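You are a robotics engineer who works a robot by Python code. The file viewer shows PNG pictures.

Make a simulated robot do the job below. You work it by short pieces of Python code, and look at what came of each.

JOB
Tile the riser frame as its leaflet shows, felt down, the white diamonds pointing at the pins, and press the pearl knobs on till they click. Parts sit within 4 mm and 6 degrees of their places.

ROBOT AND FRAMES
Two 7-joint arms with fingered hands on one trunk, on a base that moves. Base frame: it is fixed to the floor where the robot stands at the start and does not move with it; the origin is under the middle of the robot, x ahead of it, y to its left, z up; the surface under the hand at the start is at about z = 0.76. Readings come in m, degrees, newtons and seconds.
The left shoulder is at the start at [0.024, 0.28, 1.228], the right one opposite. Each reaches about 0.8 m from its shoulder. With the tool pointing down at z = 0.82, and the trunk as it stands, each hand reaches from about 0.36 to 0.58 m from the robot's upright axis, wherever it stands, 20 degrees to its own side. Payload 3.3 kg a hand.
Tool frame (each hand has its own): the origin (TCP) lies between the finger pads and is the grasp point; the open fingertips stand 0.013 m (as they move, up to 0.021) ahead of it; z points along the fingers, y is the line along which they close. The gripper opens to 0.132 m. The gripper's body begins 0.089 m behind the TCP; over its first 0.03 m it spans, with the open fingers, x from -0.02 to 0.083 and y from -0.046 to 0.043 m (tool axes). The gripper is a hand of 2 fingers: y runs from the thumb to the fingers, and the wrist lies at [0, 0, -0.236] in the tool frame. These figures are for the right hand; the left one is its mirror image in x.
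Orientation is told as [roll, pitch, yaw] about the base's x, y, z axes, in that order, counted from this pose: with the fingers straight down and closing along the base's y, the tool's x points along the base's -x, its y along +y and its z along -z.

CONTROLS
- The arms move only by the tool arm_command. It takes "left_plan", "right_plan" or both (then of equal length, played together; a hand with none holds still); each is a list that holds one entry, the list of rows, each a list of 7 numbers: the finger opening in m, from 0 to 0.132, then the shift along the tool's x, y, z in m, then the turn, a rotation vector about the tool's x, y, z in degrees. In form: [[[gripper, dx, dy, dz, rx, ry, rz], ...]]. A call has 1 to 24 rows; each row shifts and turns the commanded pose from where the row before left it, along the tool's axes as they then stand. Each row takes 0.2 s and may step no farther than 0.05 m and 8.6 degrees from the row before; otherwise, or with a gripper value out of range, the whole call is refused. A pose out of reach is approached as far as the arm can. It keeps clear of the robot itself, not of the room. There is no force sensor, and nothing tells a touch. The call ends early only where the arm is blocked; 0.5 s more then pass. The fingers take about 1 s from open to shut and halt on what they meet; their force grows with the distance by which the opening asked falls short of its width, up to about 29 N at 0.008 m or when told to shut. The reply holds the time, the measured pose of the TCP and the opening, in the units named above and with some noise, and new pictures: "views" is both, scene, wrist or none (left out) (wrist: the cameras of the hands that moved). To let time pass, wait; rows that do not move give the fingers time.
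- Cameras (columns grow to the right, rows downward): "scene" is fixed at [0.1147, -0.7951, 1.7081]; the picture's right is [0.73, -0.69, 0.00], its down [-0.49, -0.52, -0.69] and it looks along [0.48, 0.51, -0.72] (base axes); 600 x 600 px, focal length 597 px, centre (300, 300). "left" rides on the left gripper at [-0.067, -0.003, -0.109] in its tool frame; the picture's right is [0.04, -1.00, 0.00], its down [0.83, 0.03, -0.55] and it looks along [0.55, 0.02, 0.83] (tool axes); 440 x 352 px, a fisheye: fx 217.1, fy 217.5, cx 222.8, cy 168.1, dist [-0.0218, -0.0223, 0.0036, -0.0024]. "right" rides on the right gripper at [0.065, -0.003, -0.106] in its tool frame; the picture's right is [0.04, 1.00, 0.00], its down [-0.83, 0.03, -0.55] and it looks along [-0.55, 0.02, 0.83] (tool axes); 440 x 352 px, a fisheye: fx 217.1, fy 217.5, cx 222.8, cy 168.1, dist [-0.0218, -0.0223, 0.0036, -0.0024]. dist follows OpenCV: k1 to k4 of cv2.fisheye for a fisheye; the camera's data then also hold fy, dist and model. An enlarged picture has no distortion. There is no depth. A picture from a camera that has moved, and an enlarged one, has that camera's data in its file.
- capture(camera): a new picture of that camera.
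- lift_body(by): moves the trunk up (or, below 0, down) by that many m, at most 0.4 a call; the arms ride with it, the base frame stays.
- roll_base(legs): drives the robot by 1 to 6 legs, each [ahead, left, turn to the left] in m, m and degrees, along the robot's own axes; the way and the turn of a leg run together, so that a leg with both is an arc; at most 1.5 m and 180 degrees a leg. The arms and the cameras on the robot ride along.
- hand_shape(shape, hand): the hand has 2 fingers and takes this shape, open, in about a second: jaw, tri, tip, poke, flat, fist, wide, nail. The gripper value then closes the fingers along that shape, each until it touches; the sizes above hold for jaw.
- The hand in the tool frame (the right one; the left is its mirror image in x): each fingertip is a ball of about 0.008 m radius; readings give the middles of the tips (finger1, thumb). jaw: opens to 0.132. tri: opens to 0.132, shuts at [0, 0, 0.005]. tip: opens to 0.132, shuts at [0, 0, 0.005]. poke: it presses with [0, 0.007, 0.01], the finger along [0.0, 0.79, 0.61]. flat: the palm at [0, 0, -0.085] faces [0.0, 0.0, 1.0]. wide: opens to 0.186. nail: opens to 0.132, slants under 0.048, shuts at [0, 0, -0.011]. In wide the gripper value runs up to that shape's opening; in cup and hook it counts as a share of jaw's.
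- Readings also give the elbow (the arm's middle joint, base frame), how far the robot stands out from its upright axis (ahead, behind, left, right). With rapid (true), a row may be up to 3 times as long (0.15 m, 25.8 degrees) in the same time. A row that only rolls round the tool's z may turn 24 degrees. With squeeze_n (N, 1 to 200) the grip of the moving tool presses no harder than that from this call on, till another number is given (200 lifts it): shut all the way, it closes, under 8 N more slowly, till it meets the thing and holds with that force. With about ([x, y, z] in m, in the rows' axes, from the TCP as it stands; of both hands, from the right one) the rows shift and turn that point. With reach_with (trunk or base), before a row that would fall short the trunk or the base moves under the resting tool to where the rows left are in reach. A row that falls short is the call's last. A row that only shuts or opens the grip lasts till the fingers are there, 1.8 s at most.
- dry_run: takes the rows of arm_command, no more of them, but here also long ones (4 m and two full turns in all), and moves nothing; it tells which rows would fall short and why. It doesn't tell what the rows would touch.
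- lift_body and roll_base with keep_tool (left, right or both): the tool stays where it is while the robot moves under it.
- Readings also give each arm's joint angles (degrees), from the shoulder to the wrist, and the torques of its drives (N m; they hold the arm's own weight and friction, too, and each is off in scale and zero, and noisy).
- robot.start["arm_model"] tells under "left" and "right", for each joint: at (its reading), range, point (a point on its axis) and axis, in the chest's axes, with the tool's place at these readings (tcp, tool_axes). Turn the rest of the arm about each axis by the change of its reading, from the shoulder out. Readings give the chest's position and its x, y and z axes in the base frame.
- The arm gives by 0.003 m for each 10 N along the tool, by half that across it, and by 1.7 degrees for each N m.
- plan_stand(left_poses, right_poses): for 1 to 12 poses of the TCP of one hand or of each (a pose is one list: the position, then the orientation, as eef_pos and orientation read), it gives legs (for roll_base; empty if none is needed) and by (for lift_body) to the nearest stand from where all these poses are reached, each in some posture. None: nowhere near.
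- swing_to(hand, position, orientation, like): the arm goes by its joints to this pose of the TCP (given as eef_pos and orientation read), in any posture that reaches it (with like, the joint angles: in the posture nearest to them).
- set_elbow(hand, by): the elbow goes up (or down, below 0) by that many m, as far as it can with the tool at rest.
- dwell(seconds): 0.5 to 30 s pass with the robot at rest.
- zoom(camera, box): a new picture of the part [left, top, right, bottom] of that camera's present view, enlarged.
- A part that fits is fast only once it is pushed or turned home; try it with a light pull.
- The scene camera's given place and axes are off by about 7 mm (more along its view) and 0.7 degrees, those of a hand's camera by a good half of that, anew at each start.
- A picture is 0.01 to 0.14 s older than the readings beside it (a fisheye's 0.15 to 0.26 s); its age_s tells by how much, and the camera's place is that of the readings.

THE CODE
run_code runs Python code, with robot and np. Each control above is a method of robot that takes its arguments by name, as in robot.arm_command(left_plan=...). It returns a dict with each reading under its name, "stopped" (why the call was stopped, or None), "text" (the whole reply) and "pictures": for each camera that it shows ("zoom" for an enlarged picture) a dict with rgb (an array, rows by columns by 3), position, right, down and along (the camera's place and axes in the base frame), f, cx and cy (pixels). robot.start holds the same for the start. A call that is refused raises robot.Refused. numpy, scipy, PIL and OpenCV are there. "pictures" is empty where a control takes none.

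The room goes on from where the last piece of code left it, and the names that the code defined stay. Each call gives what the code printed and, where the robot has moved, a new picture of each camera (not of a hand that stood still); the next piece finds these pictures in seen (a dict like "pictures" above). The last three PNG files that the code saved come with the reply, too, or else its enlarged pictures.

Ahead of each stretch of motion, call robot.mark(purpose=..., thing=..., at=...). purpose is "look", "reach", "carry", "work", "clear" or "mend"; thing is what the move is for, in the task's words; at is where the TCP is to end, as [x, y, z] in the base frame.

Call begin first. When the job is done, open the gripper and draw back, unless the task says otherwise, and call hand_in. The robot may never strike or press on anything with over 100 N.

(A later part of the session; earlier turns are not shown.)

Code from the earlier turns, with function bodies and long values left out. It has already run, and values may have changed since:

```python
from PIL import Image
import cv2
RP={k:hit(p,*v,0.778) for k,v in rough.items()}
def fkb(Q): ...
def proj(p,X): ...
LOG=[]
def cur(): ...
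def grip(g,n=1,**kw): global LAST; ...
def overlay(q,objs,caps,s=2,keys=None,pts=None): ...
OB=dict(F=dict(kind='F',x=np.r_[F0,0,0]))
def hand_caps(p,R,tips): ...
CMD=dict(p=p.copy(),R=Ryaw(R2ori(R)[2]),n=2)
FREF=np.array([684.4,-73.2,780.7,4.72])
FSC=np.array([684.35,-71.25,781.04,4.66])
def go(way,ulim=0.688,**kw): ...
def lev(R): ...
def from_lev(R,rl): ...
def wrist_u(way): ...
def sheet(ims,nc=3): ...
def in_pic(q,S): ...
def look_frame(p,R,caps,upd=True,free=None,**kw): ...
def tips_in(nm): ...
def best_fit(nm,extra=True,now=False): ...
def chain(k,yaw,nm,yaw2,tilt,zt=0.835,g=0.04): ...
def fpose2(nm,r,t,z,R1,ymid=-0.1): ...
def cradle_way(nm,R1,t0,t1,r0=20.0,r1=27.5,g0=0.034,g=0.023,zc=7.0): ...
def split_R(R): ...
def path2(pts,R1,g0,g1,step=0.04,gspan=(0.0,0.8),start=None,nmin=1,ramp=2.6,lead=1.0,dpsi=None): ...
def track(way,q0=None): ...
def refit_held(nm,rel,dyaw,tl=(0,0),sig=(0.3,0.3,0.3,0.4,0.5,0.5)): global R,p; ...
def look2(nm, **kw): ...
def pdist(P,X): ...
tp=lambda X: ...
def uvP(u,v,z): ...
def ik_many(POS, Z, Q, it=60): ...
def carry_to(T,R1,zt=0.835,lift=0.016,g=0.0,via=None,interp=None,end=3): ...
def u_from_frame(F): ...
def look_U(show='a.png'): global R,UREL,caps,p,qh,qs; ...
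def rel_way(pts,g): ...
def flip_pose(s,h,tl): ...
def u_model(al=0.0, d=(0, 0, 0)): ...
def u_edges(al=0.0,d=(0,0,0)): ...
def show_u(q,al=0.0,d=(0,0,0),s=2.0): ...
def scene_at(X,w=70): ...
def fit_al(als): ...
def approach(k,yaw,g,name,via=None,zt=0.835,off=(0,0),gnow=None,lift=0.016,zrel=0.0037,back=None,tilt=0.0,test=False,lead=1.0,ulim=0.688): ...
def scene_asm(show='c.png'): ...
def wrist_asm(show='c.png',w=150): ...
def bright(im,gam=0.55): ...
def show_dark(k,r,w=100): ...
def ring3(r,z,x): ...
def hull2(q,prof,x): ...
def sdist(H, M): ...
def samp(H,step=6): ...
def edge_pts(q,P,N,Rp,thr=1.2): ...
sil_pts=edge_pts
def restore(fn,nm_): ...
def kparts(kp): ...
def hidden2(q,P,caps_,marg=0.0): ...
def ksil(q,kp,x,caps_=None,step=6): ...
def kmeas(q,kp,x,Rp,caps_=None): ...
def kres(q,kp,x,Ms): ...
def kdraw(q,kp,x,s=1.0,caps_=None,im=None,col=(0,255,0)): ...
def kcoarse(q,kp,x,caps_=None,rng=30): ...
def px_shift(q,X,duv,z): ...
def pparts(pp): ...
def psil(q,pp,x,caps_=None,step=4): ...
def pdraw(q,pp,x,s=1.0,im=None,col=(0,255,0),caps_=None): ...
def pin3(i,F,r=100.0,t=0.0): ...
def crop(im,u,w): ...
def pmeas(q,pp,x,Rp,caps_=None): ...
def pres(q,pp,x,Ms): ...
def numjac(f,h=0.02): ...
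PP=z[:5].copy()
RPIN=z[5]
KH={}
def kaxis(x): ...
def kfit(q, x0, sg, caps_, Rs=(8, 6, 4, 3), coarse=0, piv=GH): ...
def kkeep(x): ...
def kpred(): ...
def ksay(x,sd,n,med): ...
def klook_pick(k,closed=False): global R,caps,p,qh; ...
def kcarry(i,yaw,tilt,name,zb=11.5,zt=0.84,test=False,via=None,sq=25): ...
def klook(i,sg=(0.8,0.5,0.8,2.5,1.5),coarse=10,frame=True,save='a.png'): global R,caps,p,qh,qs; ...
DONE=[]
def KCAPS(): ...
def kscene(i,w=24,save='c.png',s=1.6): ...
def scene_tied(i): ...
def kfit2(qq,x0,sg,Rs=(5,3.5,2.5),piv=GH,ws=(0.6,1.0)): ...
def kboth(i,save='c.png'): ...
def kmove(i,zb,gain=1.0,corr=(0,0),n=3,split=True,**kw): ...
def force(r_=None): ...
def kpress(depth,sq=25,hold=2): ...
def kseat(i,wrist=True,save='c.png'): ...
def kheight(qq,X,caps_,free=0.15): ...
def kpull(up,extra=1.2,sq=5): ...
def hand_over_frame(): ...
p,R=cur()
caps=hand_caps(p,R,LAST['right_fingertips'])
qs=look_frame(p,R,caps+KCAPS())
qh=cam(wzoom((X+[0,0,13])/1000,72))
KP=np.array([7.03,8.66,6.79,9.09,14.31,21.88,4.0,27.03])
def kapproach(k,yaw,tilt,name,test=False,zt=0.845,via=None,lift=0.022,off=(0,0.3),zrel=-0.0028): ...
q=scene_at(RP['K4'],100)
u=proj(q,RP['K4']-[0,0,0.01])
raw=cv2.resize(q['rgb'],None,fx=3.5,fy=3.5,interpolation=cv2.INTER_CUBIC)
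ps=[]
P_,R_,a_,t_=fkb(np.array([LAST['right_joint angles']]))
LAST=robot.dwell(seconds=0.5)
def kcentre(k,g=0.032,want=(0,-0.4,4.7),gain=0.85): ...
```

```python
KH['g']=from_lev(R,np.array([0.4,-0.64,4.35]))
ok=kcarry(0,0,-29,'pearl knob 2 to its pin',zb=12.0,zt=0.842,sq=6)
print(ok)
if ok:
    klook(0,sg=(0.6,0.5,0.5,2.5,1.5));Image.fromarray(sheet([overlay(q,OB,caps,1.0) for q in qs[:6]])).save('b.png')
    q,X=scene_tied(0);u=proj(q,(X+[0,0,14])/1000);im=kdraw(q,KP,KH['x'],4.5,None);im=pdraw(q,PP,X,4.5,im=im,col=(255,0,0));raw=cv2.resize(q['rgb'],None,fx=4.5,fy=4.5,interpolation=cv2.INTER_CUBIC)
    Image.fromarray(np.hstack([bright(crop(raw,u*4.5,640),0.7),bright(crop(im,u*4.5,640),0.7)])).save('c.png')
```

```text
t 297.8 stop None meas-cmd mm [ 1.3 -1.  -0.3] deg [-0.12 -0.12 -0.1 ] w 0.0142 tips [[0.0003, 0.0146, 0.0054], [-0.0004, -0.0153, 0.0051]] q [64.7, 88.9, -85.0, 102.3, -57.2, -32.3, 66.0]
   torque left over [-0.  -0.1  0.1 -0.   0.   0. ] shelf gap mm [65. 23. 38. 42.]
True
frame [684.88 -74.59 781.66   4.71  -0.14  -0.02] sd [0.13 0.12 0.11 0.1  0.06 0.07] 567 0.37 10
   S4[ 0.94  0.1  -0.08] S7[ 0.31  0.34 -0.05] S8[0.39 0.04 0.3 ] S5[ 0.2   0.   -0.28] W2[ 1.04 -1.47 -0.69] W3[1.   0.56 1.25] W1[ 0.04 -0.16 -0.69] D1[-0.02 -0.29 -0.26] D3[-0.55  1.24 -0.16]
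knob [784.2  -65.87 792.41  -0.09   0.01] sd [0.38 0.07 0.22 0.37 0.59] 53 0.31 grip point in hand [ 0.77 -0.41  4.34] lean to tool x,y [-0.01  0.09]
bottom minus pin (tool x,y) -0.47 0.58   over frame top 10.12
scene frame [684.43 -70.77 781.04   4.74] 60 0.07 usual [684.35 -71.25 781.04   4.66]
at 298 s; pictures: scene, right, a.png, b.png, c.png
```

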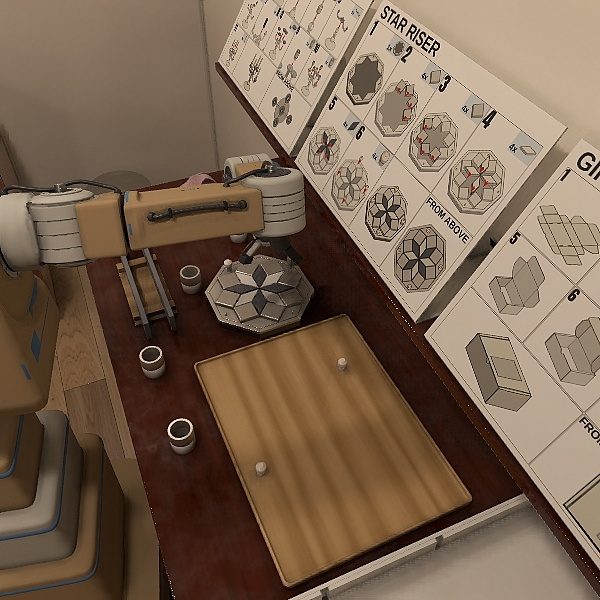

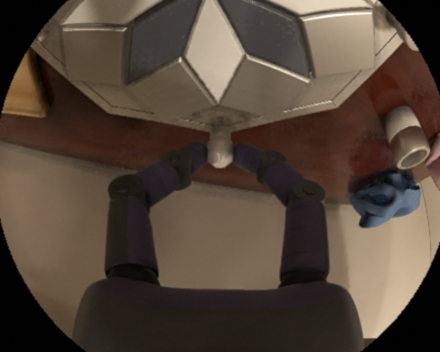

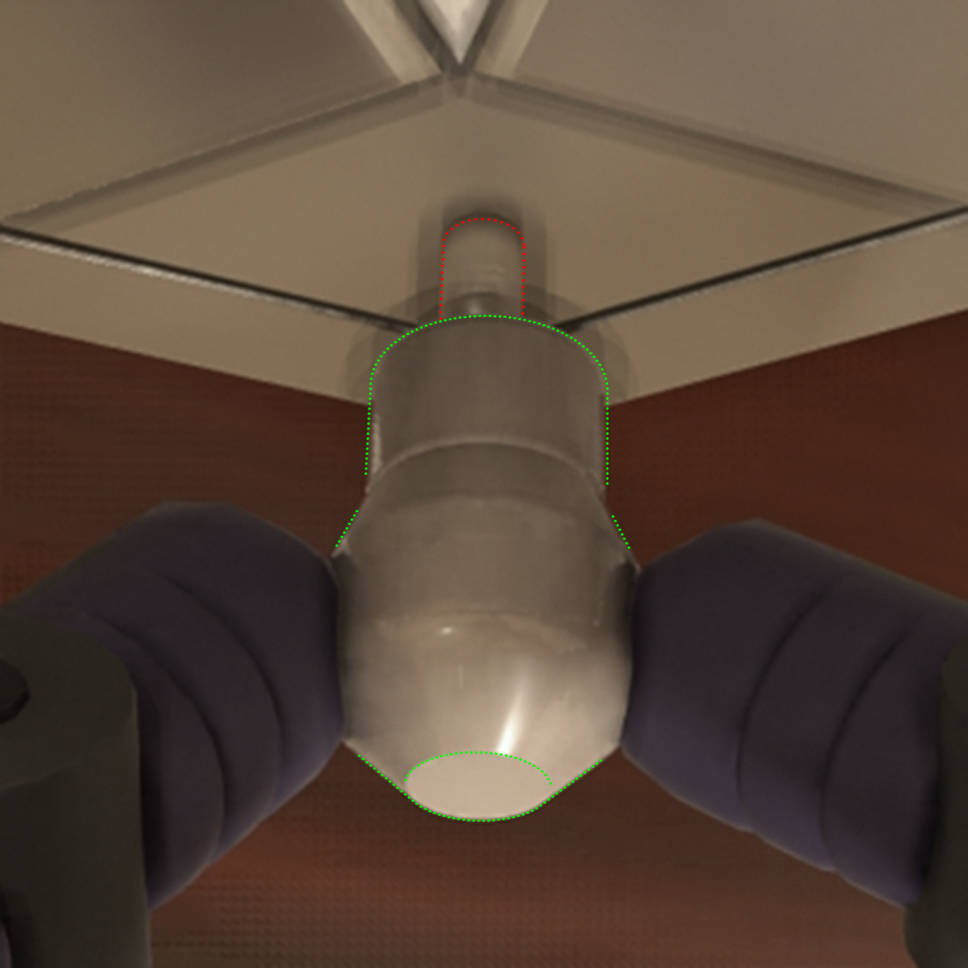

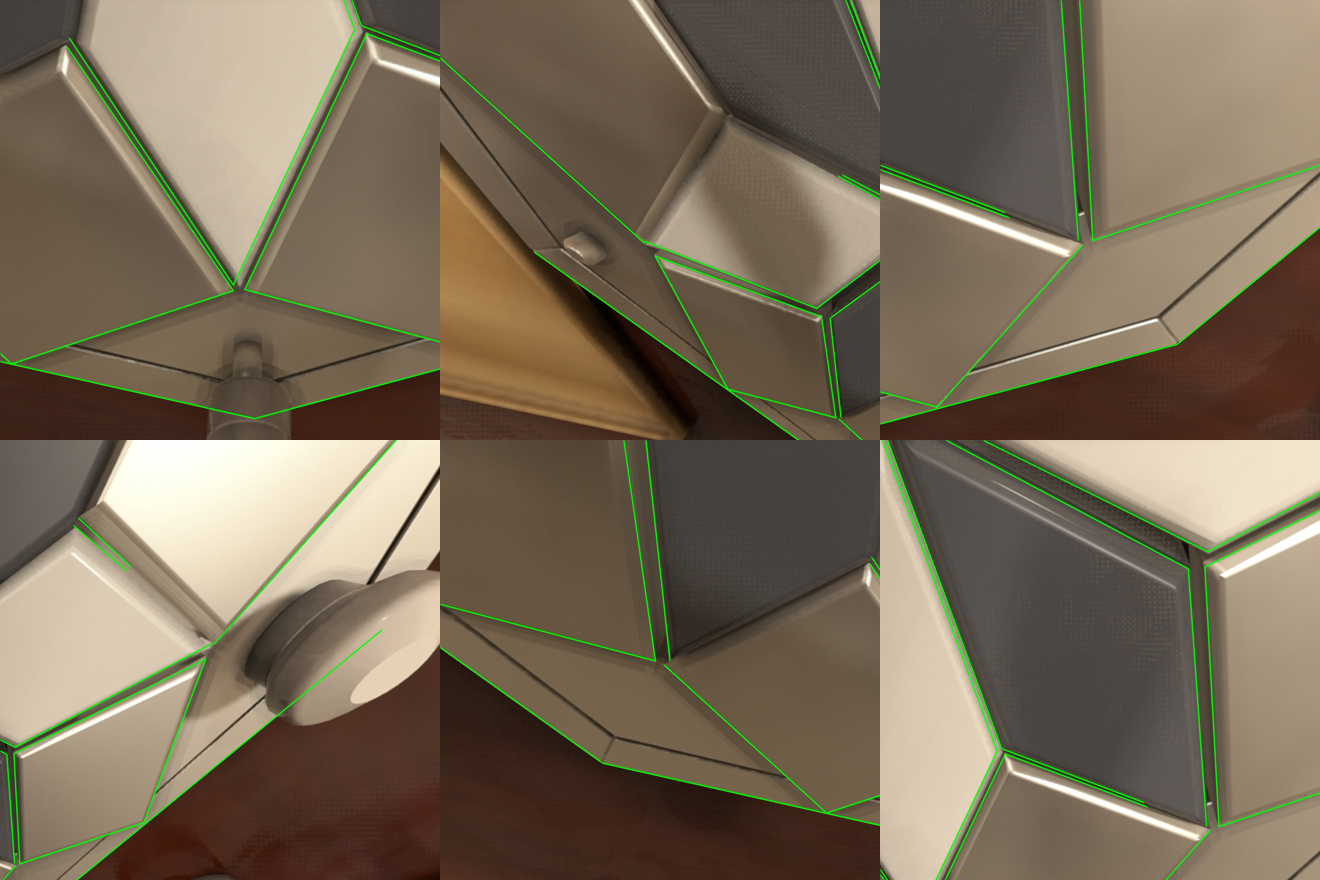

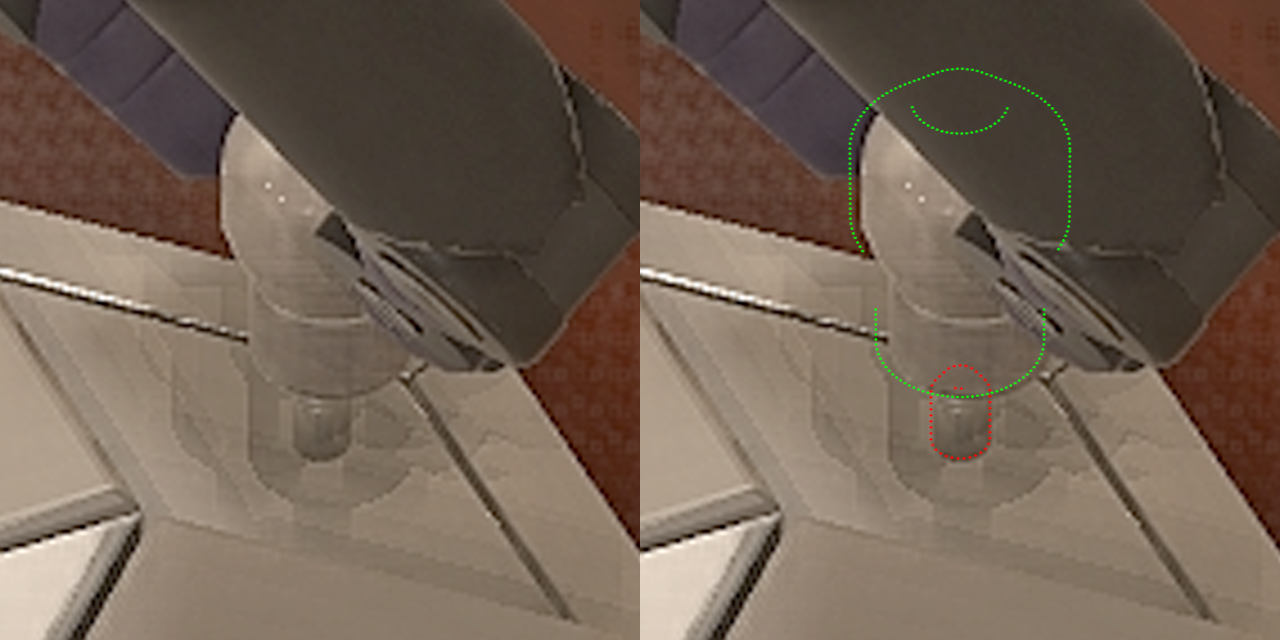

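```python
def kray(i,save='c.png',rng=2.5):
    # slide the hand camera's estimate along its line of sight until it fits the scene picture
    q,X=scene_tied(i);x0=KH['x'].copy();c=x0[:3]+[0,0,12];d=c-np.array(qh['position'])*1000;d/=np.linalg.norm(d)
    sil_pts(q,np.array([[100.,100]]),np.array([[1.,0]]),2);sm=q['sm'];ch=np.dstack([sm.mean(2),1.7*(sm[...,0]-sm[...,2])]);gy,gx=np.gradient(ch,axis=(0,1));G=np.dstack([gx,gy])
    cs=[(a,b,r*0.85) for a,b,r in caps];S=ksil(q,KP,x0,cs,step=2);P=np.vstack([a for a,b in S]);N=np.vstack([b for a,b in S]);u0=proj(q,c/1000)
    ts=np.arange(-rng,rng+.01,0.1);sc_=[]
    for t in ts:
        g,ok_=samp(G,P+proj(q,(c+t*d)/1000)-u0);sc_.append(np.sqrt(np.sqrt(((g[:,:2]*N[:,:1]+g[:,2:]*N[:,1:])**2).sum(1))).mean() if len(P) else 0)
    t=ts[int(np.argmax(sc_))];x=np.r_[x0[:3]+t*d,x0[3:]];KH['e']=x[:3]-X;e=lev(R).T@KH['e'];kkeep(x)
    print('along the ray %.1f (%d pts, peak %.2f of mean %.2f): bottom minus pin (tool x,y) %.2f %.2f  over frame top %.2f'%(t,len(P),max(sc_),np.mean(sc_),e[0],e[1],x[2]-X[2]-PP[1]),'in hand',KH['rel'].round(2))
    u=proj(q,(X+[0,0,14])/1000);im=kdraw(q,KP,x,4.5,cs);im=pdraw(q,PP,X,4.5,im=im,col=(255,0,0));raw=cv2.resize(q['rgb'],None,fx=4.5,fy=4.5,interpolation=cv2.INTER_CUBIC)
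    Image.fromarray(np.hstack([bright(crop(raw,u*4.5,640),0.7),bright(crop(im,u*4.5,640),0.7)])).save(save)
kray(0,save='b.png')
e=lev(R).T@KH['e']
if abs(e[0]+1.5)<0.5:
    ok=kmove(0,8.4,gain=0.9,corr=(-0.1,0),n=4)
    if ok: klook(0,sg=(0.6,0.5,0.5,2.5,1.5));kray(0)
```

```text
scene frame [684.43 -70.77 781.04   4.74] 59 0.07 usual [684.35 -71.25 781.04   4.66]
along the ray 1.5 (36 pts, peak 2.57 of mean 1.74): bottom minus pin (tool x,y) -1.73 0.59  over frame top 9.31 in hand [-0.49 -0.41  5.16]
t 298.9 stop None meas-cmd mm [ 0.2  0.5 -0.9] deg [-0.06 -0.11 -0.1 ] w 0.0142 tips [[0.0003, 0.0146, 0.0054], [-0.0004, -0.0153, 0.0051]] q [64.6, 89.2, -85.0, 102.9, -57.2, -32.5, 66.4]
   torque left over [ 0.3 -0.4  0.2 -0.  -0.   0. ] shelf gap mm [66. 24. 39. 42.]
frame [684.92 -73.26 780.28   4.7   -0.08  -0.05] sd [0.14 0.13 0.12 0.11 0.06 0.07] 463 0.36 8
   S4[ 0.92  0.11 -0.11] S7[ 0.34  0.34 -0.05] S8[ 0.38 -0.06  0.16] S5[ 0.19 -0.   -0.24] W2[ 0.94 -1.47 -0.52] W3[1.06 0.59 1.26] D1[-0.09 -0.27 -0.23] D3[-0.53  1.22 -0.18]
knob [783.89 -65.27 789.98   0.05  -0.46] sd [0.37 0.08 0.22 0.33 0.57] 58 0.24 grip point in hand [-0.85 -0.4   5.17] lean to tool x,y [ 0.46 -0.05]
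bottom minus pin (tool x,y) -0.12 -0.14   over frame top 9.02
scene frame [684.42 -70.79 781.04   4.75] 60 0.05 usual [684.35 -71.25 781.04   4.66]
along the ray -0.5 (34 pts, peak 2.33 of mean 1.58): bottom minus pin (tool x,y) 0.30 -0.14  over frame top 9.29 in hand [-0.43 -0.4   4.9 ]
at 299 s; pictures: scene, b.png, a.png, c.png
```

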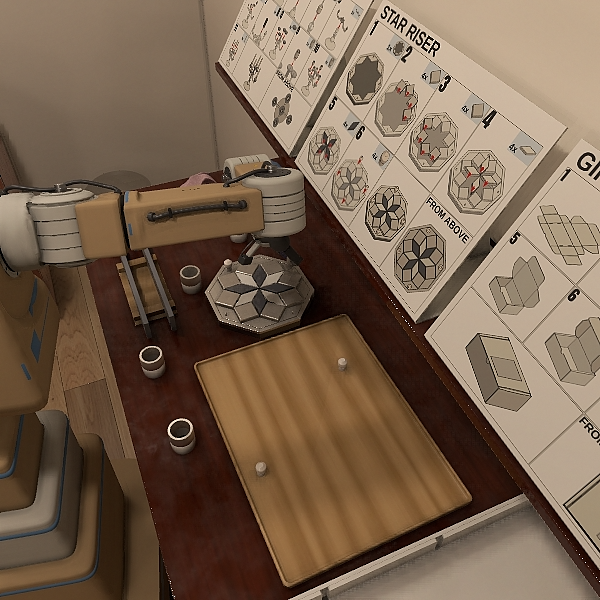

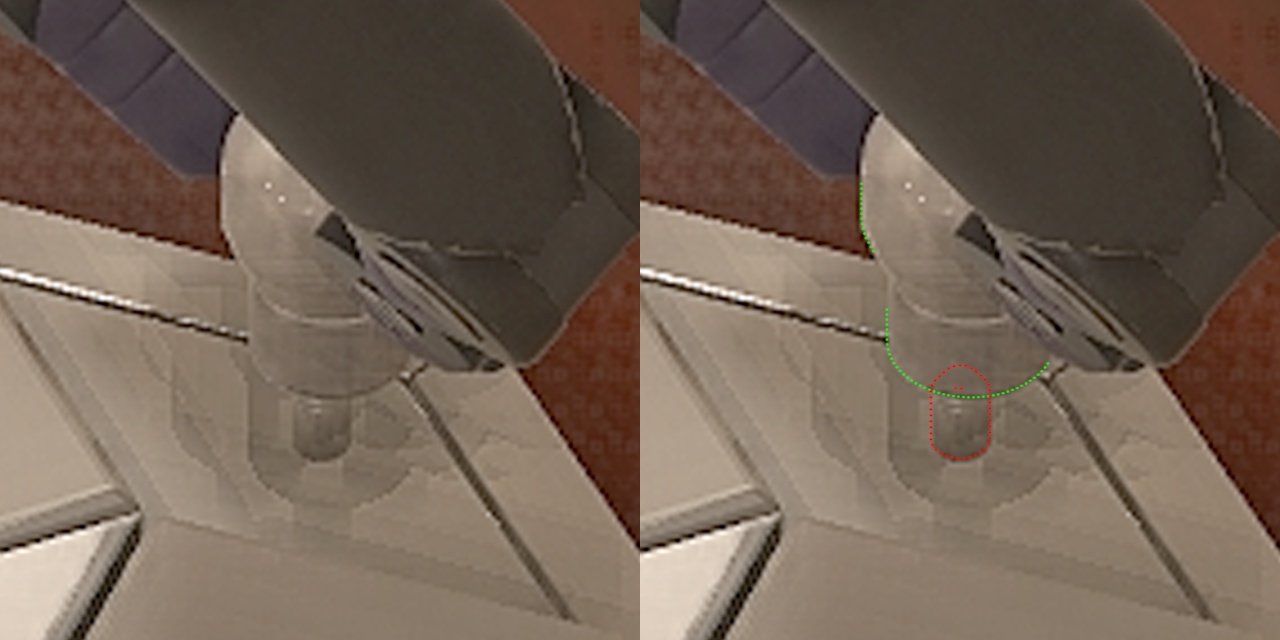

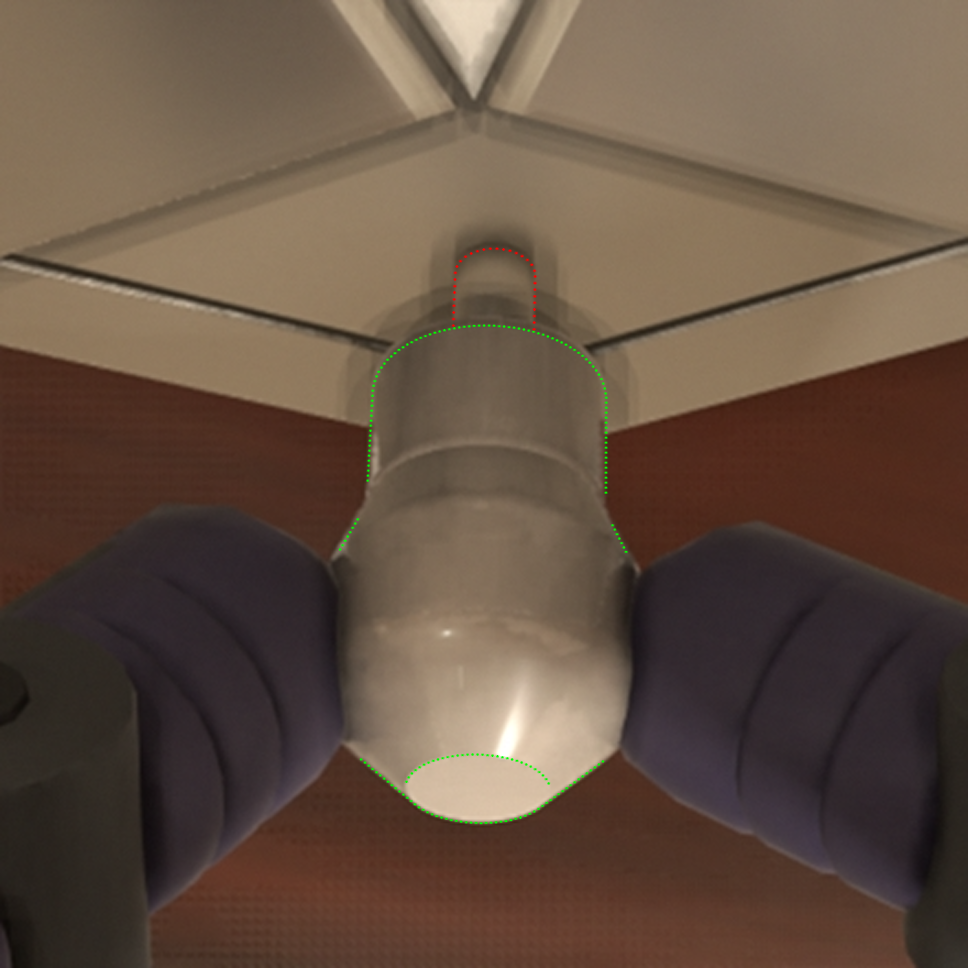

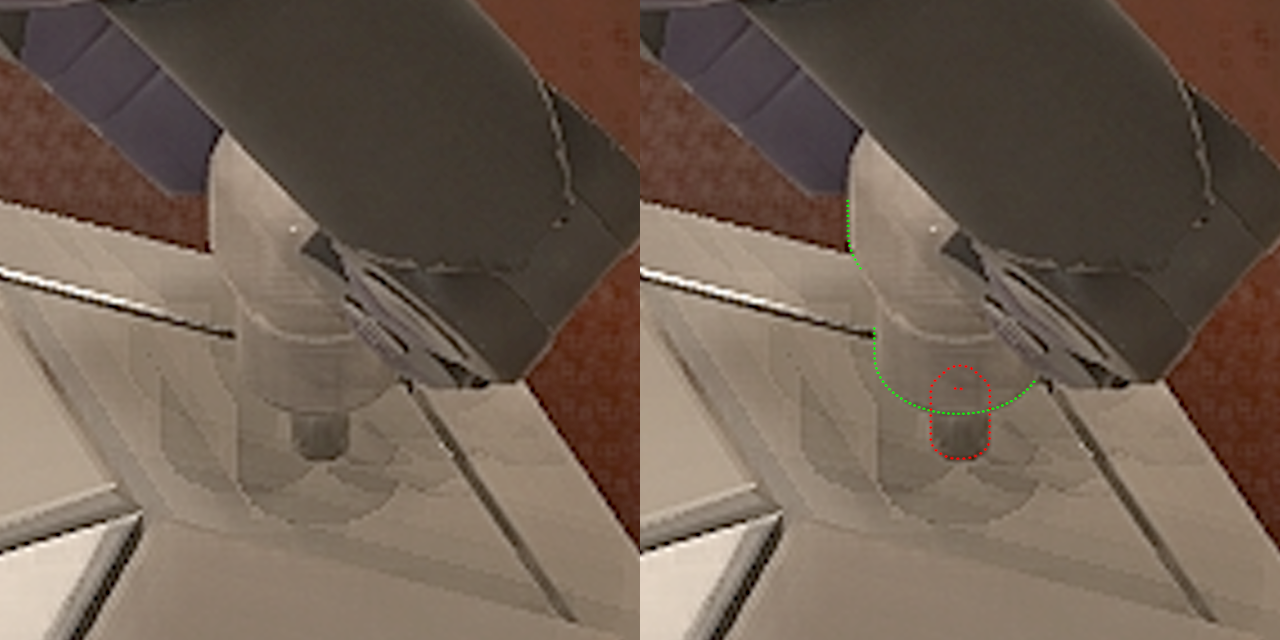

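```python
def kinsert(i,name,to=0.8):
    X=pin3(i,OB['F']['x'],RPIN);robot.mark(purpose='work',thing='press %s onto its pin'%name,at=[float(p[0]),float(p[1]),float(p[2]-(KH['e'][2]-PP[1])/1000)])
    e=KH['e'].copy();d=np.r_[-e[:2]*0.6,0]/1000;h0=e[2]-PP[1]
    hs=[h_ for h_ in (7.2,5.0,3.0) if h_<h0-0.5]+[to]*4
    return go([(0,p+d+[0,0,-(h0-hh)/1000],R) for hh in hs])
h_0=hand_over_frame();k_0=KH['e'][2]-PP[1]
ok=kinsert(0,'pearl knob 2')
klook(0,sg=(0.6,0.5,1.0,4,2));kray(0,save='b.png');print('hand sank',round(h_0-hand_over_frame(),2),'force',force())
e=lev(R).T@KH['e']
if ok and KH['e'][2]-PP[1]<2.6 and np.abs(KH['x'][3:]).max()<4:
    h_1=hand_over_frame();KH['pushed']=0
    ok=kpress(5.5,hold=3);print(ok,'force the hand exerts',force())
    klook(0,sg=(0.8,0.8,1.5,3,2));kray(0);print('hand sank',round(h_1-hand_over_frame(),2))
```

```text
t 300.4 stop None meas-cmd mm [ 0.9  1.2 -0.5] deg [-0.1  -0.09 -0.11] w 0.0142 tips [[0.0003, 0.0146, 0.0054], [-0.0004, -0.0153, 0.0051]] q [63.5, 88.4, -85.8, 102.0, -55.0, -32.8, 65.9]
   torque left over [-0.1 -0.4 -0.2 -0.  -0.2  0.3] shelf gap mm [72. 24. 38. 42.]
frame [685.98 -73.09 780.73   4.76  -0.1    0.  ] sd [0.14 0.12 0.1  0.11 0.06 0.07] 580 0.44 10
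   S4[ 0.94  0.13 -0.19] S7[0.39 0.24 0.01] S8[0.4  0.06 0.31] S5[ 0.21  0.03 -0.35] W2[ 1.04 -1.52 -0.73] W3[1.18 0.62 1.06] D1[-0.13 -0.18 -0.41] D3[-0.63  1.23 -0.  ]
knob [785.02 -64.43 781.94  -0.06  -1.13] sd [0.42 0.07 0.24 0.42 0.65] 45 0.16 grip point in hand [-0.86 -0.43  4.91] lean to tool x,y [1.13 0.06]
bottom minus pin (tool x,y) -0.20 0.44   over frame top 0.63
scene frame [684.43 -70.77 781.04   4.76] 48 0.07 usual [684.35 -71.25 781.04   4.66]
along the ray -0.1 (32 pts, peak 2.10 of mean 1.80): bottom minus pin (tool x,y) -0.11 0.43  over frame top 0.68 in hand [-0.78 -0.43  4.85]
hand sank 8.75 force [-0.6  0.8 -0.9]
t 302.1 stop None meas-cmd mm [0.4 0.2 2.5] deg [ 0.05 -0.21 -0.2 ] w 0.0152 tips [[0.0003, 0.0146, 0.0054], [0.0005, -0.0124, 0.0027]] q [63.0, 88.1, -86.0, 101.0, -53.9, -32.7, 65.4]
   torque left over [-2.5 -2.5 -2.3  0.3 -0.3  1. ] shelf gap mm [72. 23. 37. 43.]
True force the hand exerts [ 1.2 -0.1 -9.6]
frame [685.99 -73.42 780.47   4.88  -0.03  -0.02] sd [0.14 0.13 0.11 0.11 0.06 0.08] 493 0.45 9
   S4[ 0.98  0.12 -0.25] S7[0.4  0.19 0.08] S8[0.28 0.08 0.26] S5[ 0.17 -0.01 -0.35] W2[ 1.05 -1.49 -0.67] W3[1.19 0.57 1.2 ] D1[-0.14 -0.26 -0.62] D3[-0.7   1.26  0.04]
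knob [785.69 -64.74 780.37  -0.95  -0.45] sd [0.55 0.07 0.32 0.33 0.7 ] 45 0.14 grip point in hand [-0.72  0.29  3.93] lean to tool x,y [0.46 0.95]
bottom minus pin (tool x,y) -0.87 0.23   over frame top -0.73
scene frame [684.79 -70.44 781.04   4.89] 44 0.06 usual [684.35 -71.25 781.04   4.66]
along the ray -0.5 (30 pts, peak 2.11 of mean 1.89): bottom minus pin (tool x,y) -0.45 0.23  over frame top -0.46 in hand [-0.29  0.29  3.66]
hand sank 2.3
at 302 s; pictures: scene, right, b.png, a.png, c.png
```

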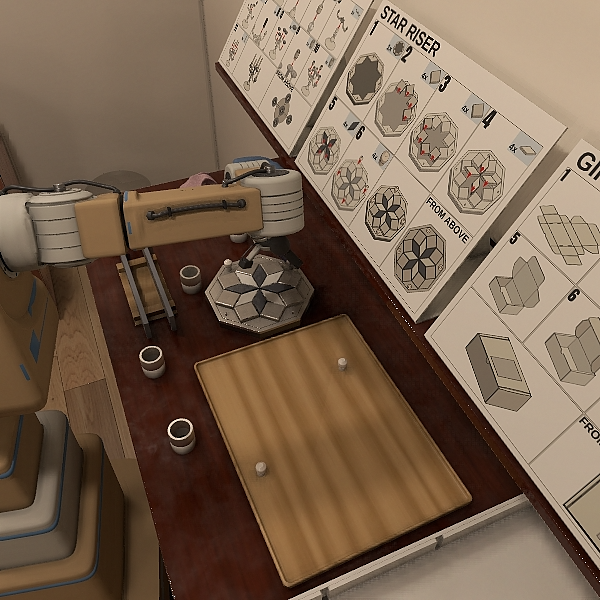

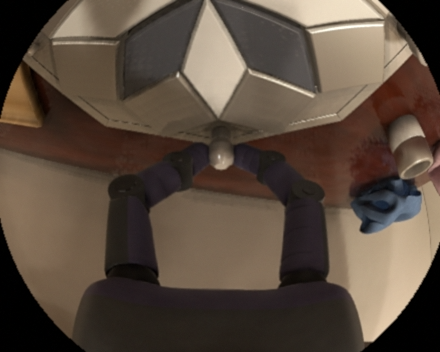

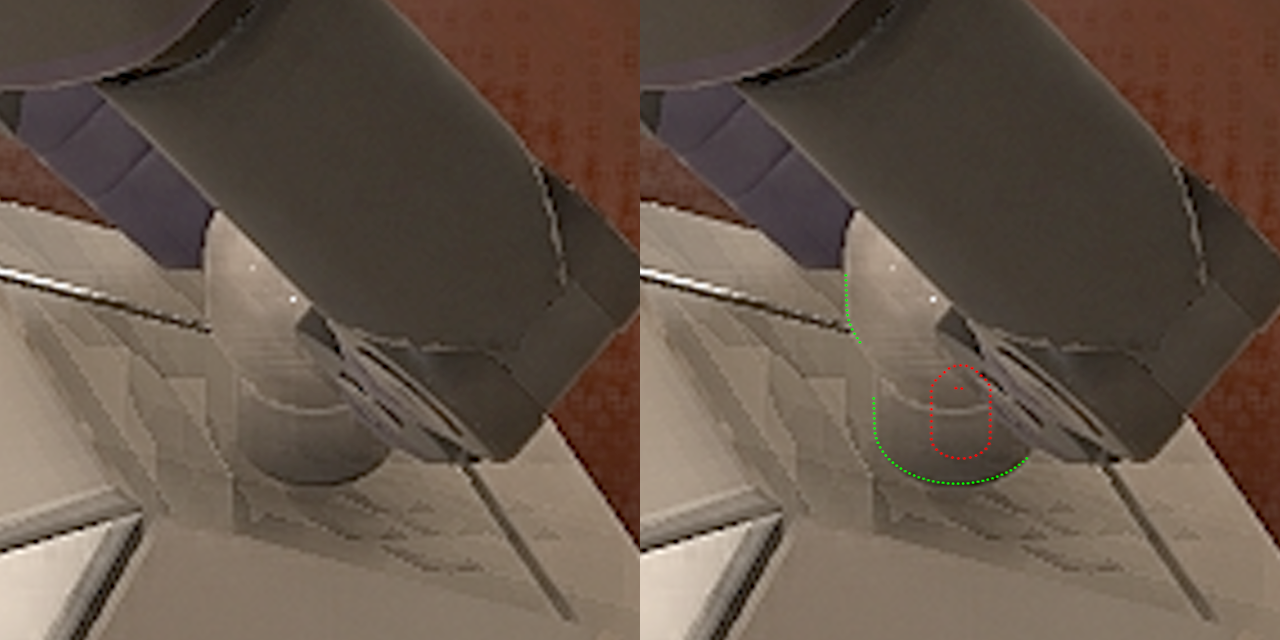

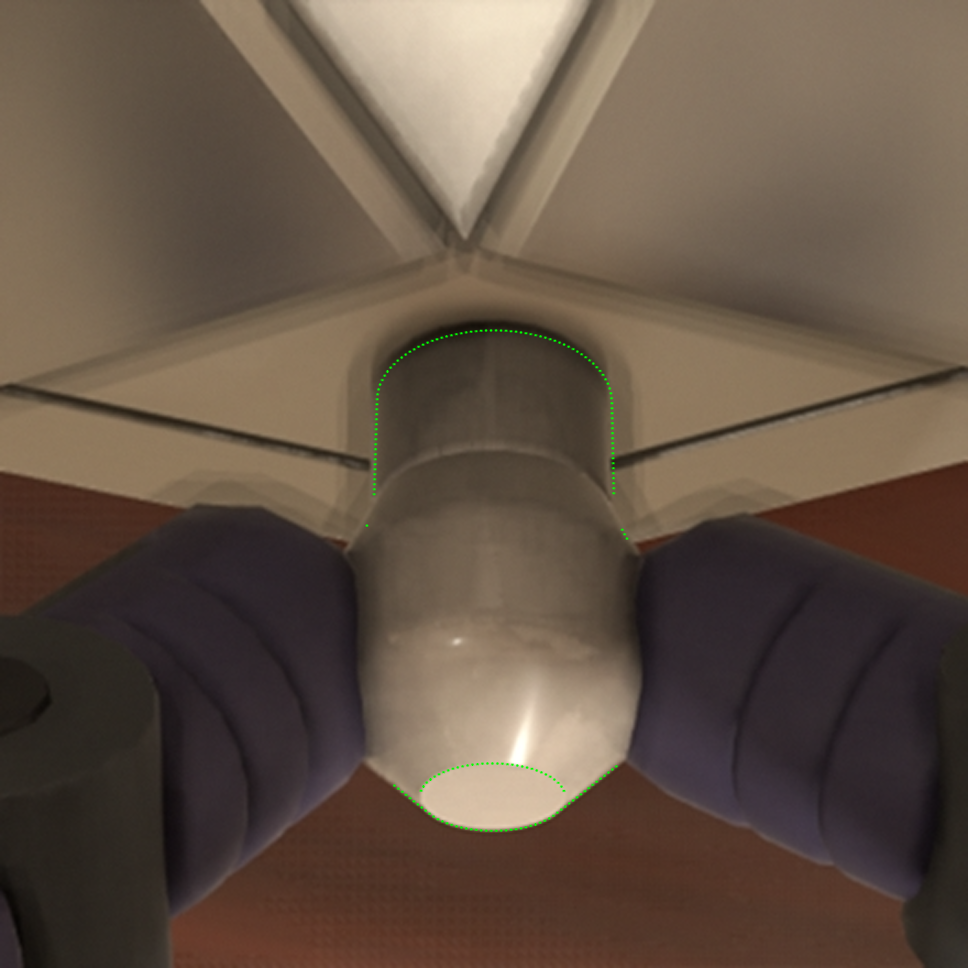

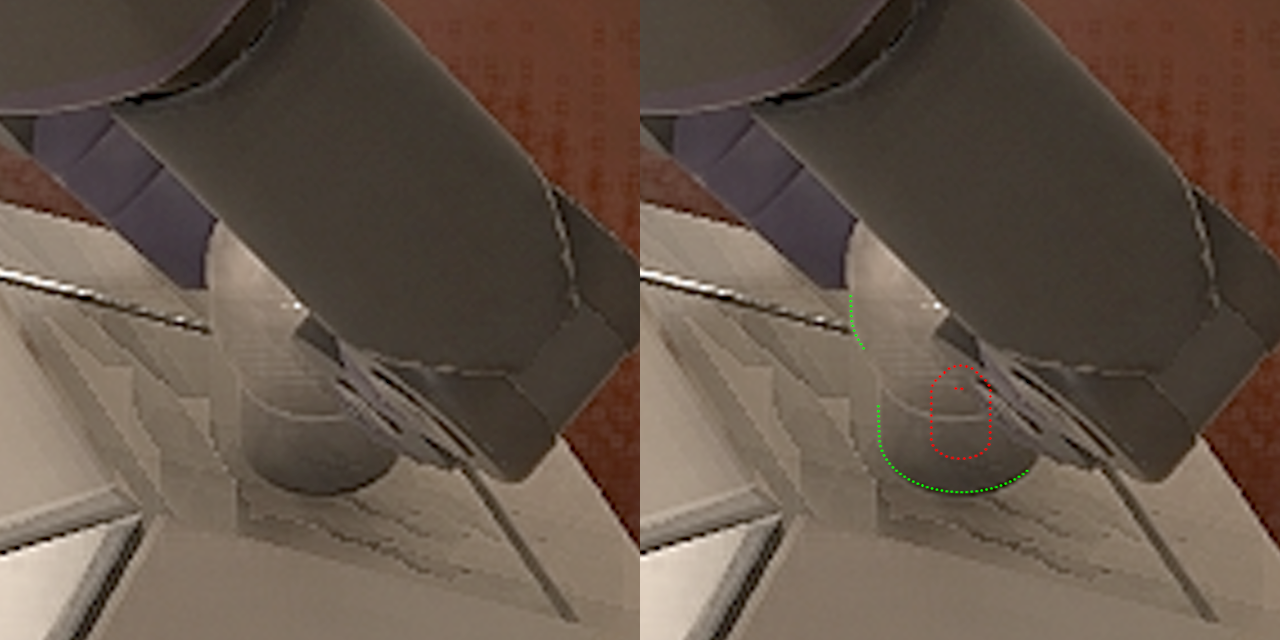

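```python
h1=hand_over_frame();k1=KH['e'][2]
robot.mark(purpose='work',thing='light pull on pearl knob 2',at=[float(p[0]),float(p[1]),float(p[2]+0.002)])
ok=kpull(4.4,extra=1.9);print(ok,'force the hand exerts',force())
klook(0,sg=(0.8,0.8,1.5,3,2));kray(0);print('hand rose',round(hand_over_frame()-h1,2),'knob rose',round(KH['e'][2]-k1,2))
```

```text
t 303.5 stop None meas-cmd mm [-0.1  1.4 -1.4] deg [-0.07 -0.06 -0.13] w 0.0131 tips [[0.0003, 0.0151, 0.0057], [0.0003, -0.0147, 0.004]] q [63.3, 88.4, -85.6, 102.1, -55.2, -32.9, 66.1]
   torque left over [ 0.1 -0.4  0.   0.7 -0.4  0.4] shelf gap mm [71. 22. 37. 40.]
True force the hand exerts [-2.9  3.1  3. ]
frame [685.48 -72.1  781.     4.93  -0.11  -0.02] sd [0.14 0.13 0.12 0.11 0.06 0.07] 543 0.43 10
   S4[ 0.88  0.11 -0.12] S7[0.31 0.16 0.05] S8[ 0.44 -0.05  0.17] S5[ 0.24 -0.09 -0.38] W2[ 1.1  -1.52 -0.67] W3[1.17 0.62 0.77] W1[ 0.04  0.64 -0.42] D1[-0.1  -0.24 -0.62] D3[-0.64  1.12 -0.05]
knob [782.68 -63.69 782.32  -0.26  -0.53] sd [0.55 0.07 0.32 0.34 0.7 ] 53 0.16 grip point in hand [ 0.37 -0.17  4.81] lean to tool x,y [0.53 0.26]
bottom minus pin (tool x,y) 1.62 -0.11   over frame top 0.69
scene frame [685.1  -70.17 781.04   4.99] 44 0.07 usual [684.35 -71.25 781.04   4.66]
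along the ray 2.3 (35 pts, peak 2.79 of mean 1.97): bottom minus pin (tool x,y) -0.31 -0.10  over frame top -0.57 in hand [-1.55 -0.15  6.07]
hand rose 2.31 knob rose -0.11
at 304 s; pictures: scene, a.png, c.png
```

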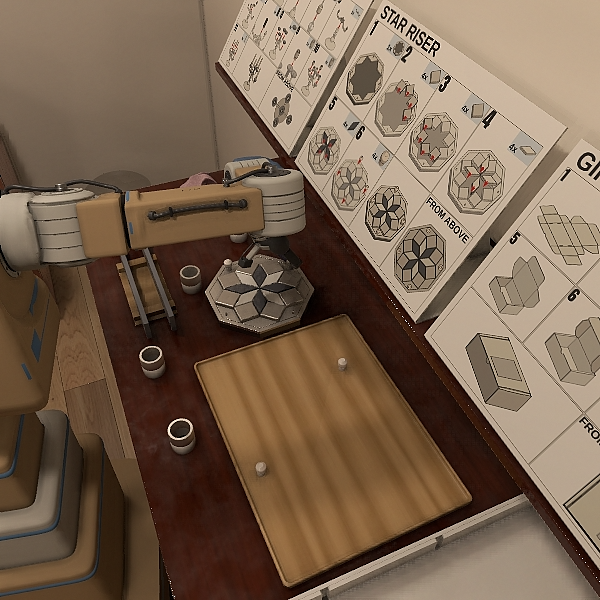

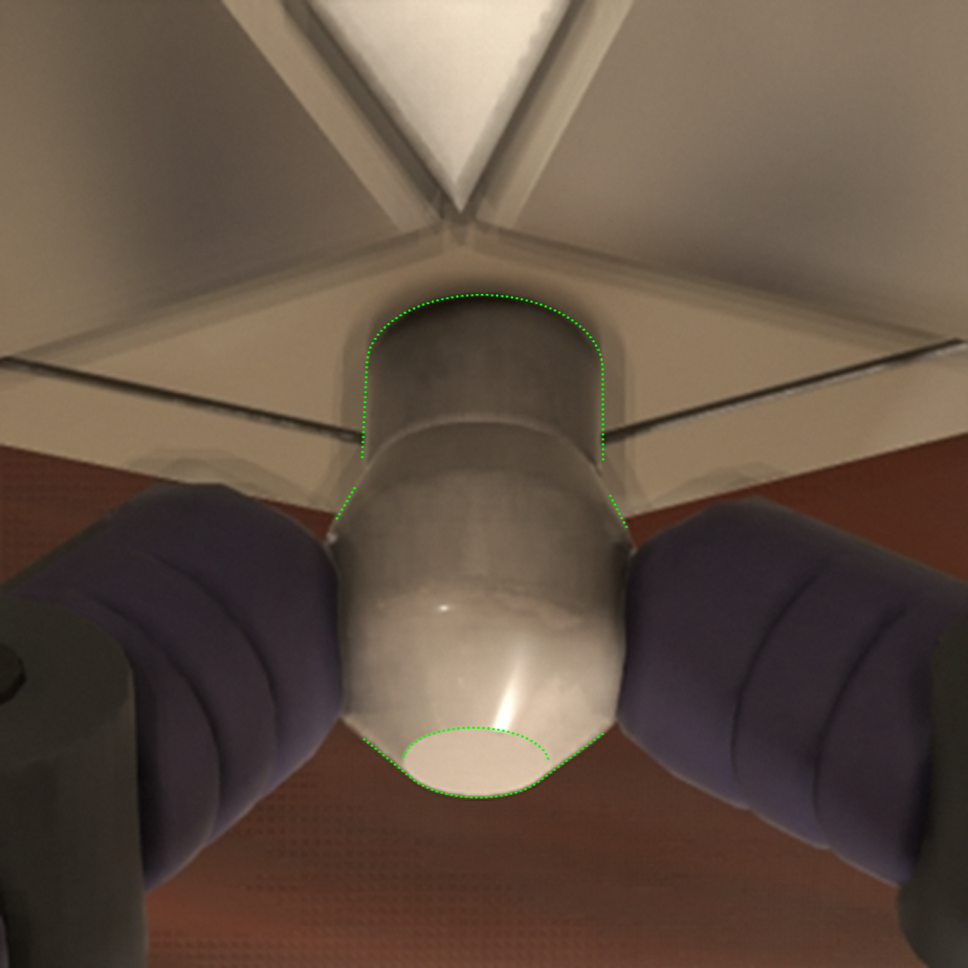

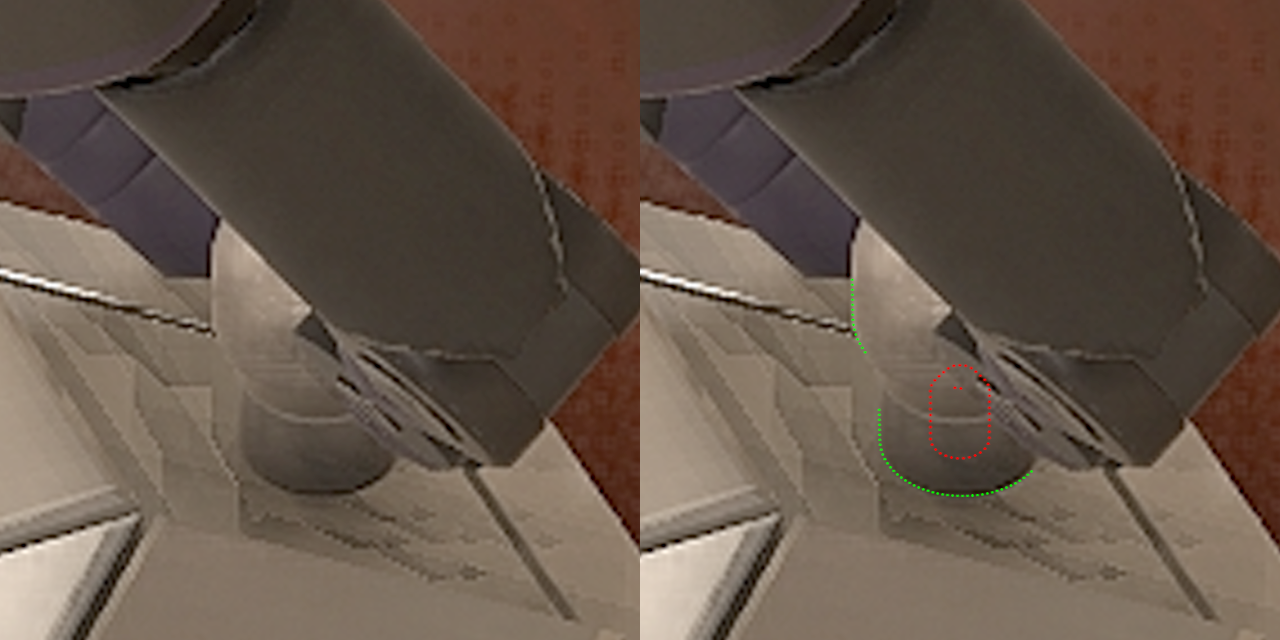

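```python
def kletgo(i,name):
    global p,R,caps,qs
    robot.mark(purpose='clear',thing=name,at=[float(p[0]),float(p[1]),float(p[2]+0.022)])
    grip(0.032);p,R=cur();caps=hand_caps(p,R,LAST['right_fingertips']);DONE.append(i)
    qs=look_frame(p,R,caps+KCAPS());q,X,x=kseat(i);kheight([q],X,caps)
kletgo(0,'pearl knob 2')
for yw,tl in ((5,0),(20,0),(5,4)):
    way=kapproach('K3',yw,tl,'pearl knob 3',test=True);track(way)
print(np.array([w[1] for w in way]).round(3).tolist());print(wrist_u(way).round(3))
```

```text
grip t 304.5 None w 0.0317 [[0.0001, 0.0237, 0.0053], [0.0001, -0.0245, 0.0054]]
frame [686.22 -73.16 780.34   5.02  -0.08  -0.01] sd [0.14 0.12 0.11 0.1  0.06 0.07] 599 0.42 10
   S4[ 0.88  0.11 -0.12] S7[0.37 0.13 0.02] S8[ 0.45 -0.04  0.35] S5[ 0.22 -0.08 -0.39] W2[ 1.08 -1.58 -0.7 ] W3[1.13 0.66 0.73] W1[-0.07  0.7  -0.41] D1[-0.12 -0.19 -0.58] D3[-0.63  1.09 -0.07]
scene frame [685.09 -70.16 781.04   4.98] 46 0.08 usual [684.35 -71.25 781.04   4.66]
   off the seat [ 0.01 -0.01 -0.49  0.07  0.05] 8 0.36
20 0.649 every row is in reach
least shelf gaps [56. 21. 37. 42.] at rows [2 0 0 0] end [  56.6  143.6 -145.2  118.4  -10.7   -0.3   10.1] [181. 155. 185. 215.]
20 0.649 every row is in reach
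least shelf gaps [56. 21. 37. 42.] at rows [2 0 0 0] end [  56.6  143.6 -145.2  118.4  -10.7   -0.3   -5. ] [181. 155. 185. 215.]
20 0.649 every row is in reach
least shelf gaps [55. 21. 37. 42.] at rows [2 0 0 0] end [  57.8  143.  -140.4  117.1  -19.6    1.2   12.4] [166. 137. 171. 210.]
[[0.781, -0.065, 0.816], [0.781, -0.065, 0.829], [0.769, -0.075, 0.834], [0.745, -0.097, 0.838], [0.711, -0.127, 0.841], [0.677, -0.158, 0.843], [0.643, -0.188, 0.844], [0.61, -0.219, 0.845], [0.576, -0.25, 0.845], [0.542, -0.28, 0.844], [0.508, -0.311, 0.842], [0.474, -0.341, 0.839], [0.441, -0.371, 0.834], [0.42, -0.391, 0.82], [0.412, -0.398, 0.808], [0.412, -0.398, 0.799], [0.412, -0.398, 0.792], [0.412, -0.398, 0.79], [0.412, -0.398, 0.79], [0.412, -0.398, 0.79]]
[0.649 0.649 0.648 0.642 0.63  0.618 0.607 0.595 0.584 0.573 0.562 0.551 0.54  0.537 0.536 0.536 0.536 0.536 0.536 0.536]
at 305 s; pictures: scene, right, c.png
```

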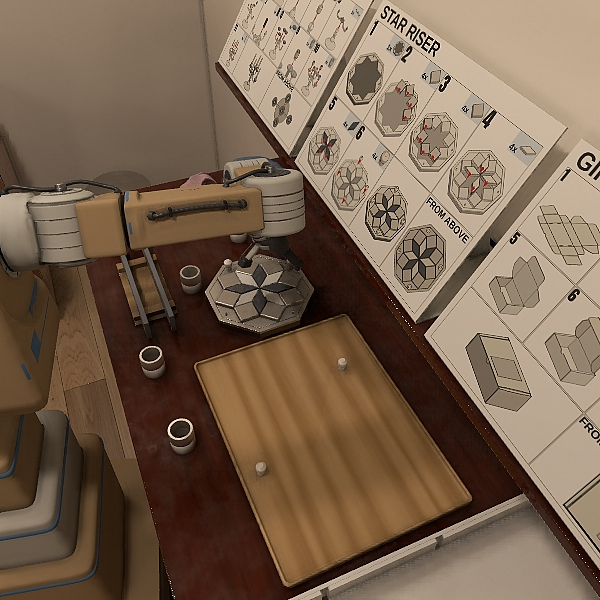

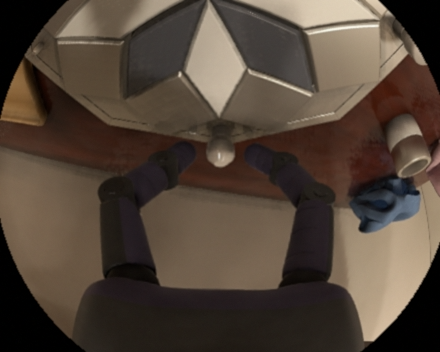

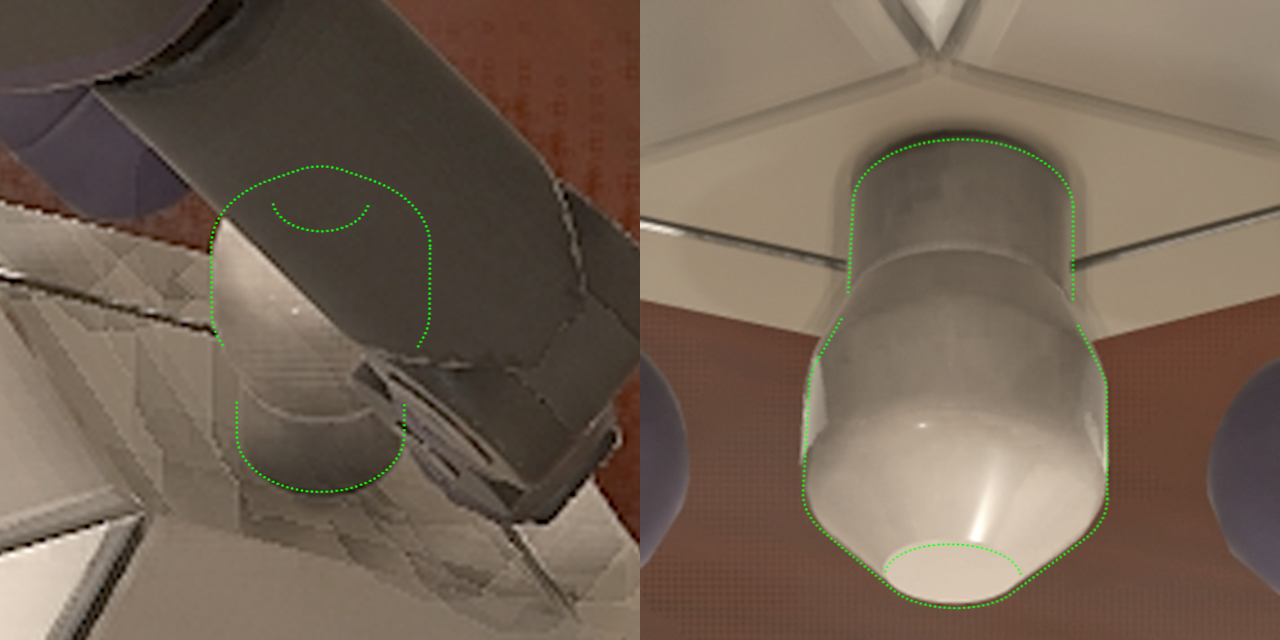

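```python
FREF=np.array(list(FREF),float);FREF[:4]=[685.3,-72.6,780.7,5.0];FSC=np.array(list(FSC),float);FSC[:4]=[685.09,-70.16,781.04,4.98]
ok=kapproach('K3',5,3,'pearl knob 3',off=(0,0.3),zrel=-0.0031)
print(ok)
if ok: klook_pick('K3')
```

```text
t 308.6 stop None meas-cmd mm [ 0.7 -0.  -0.4] deg [-0.1  -0.22  0.25] w 0.0323 tips [[0.0001, 0.0237, 0.0053], [0.0001, -0.0245, 0.0054]] q [51.5, 136.9, -146.9, 117.9, -5.5, 0.8, 14.3]
   torque left over [-0.4 -0.7  0.2 -0.3 -0.1 -0.1] shelf gap mm [174. 145. 168. 185.]
True
knob [ 414.15 -395.2   763.89   -0.     -0.  ] sd [0.19 0.04 0.35 0.05 0.05] 80 0.51 grip point in hand [-2.38  2.48  5.76] lean to tool x,y [0. 0.]
at 309 s; pictures: scene, right, a.png
```

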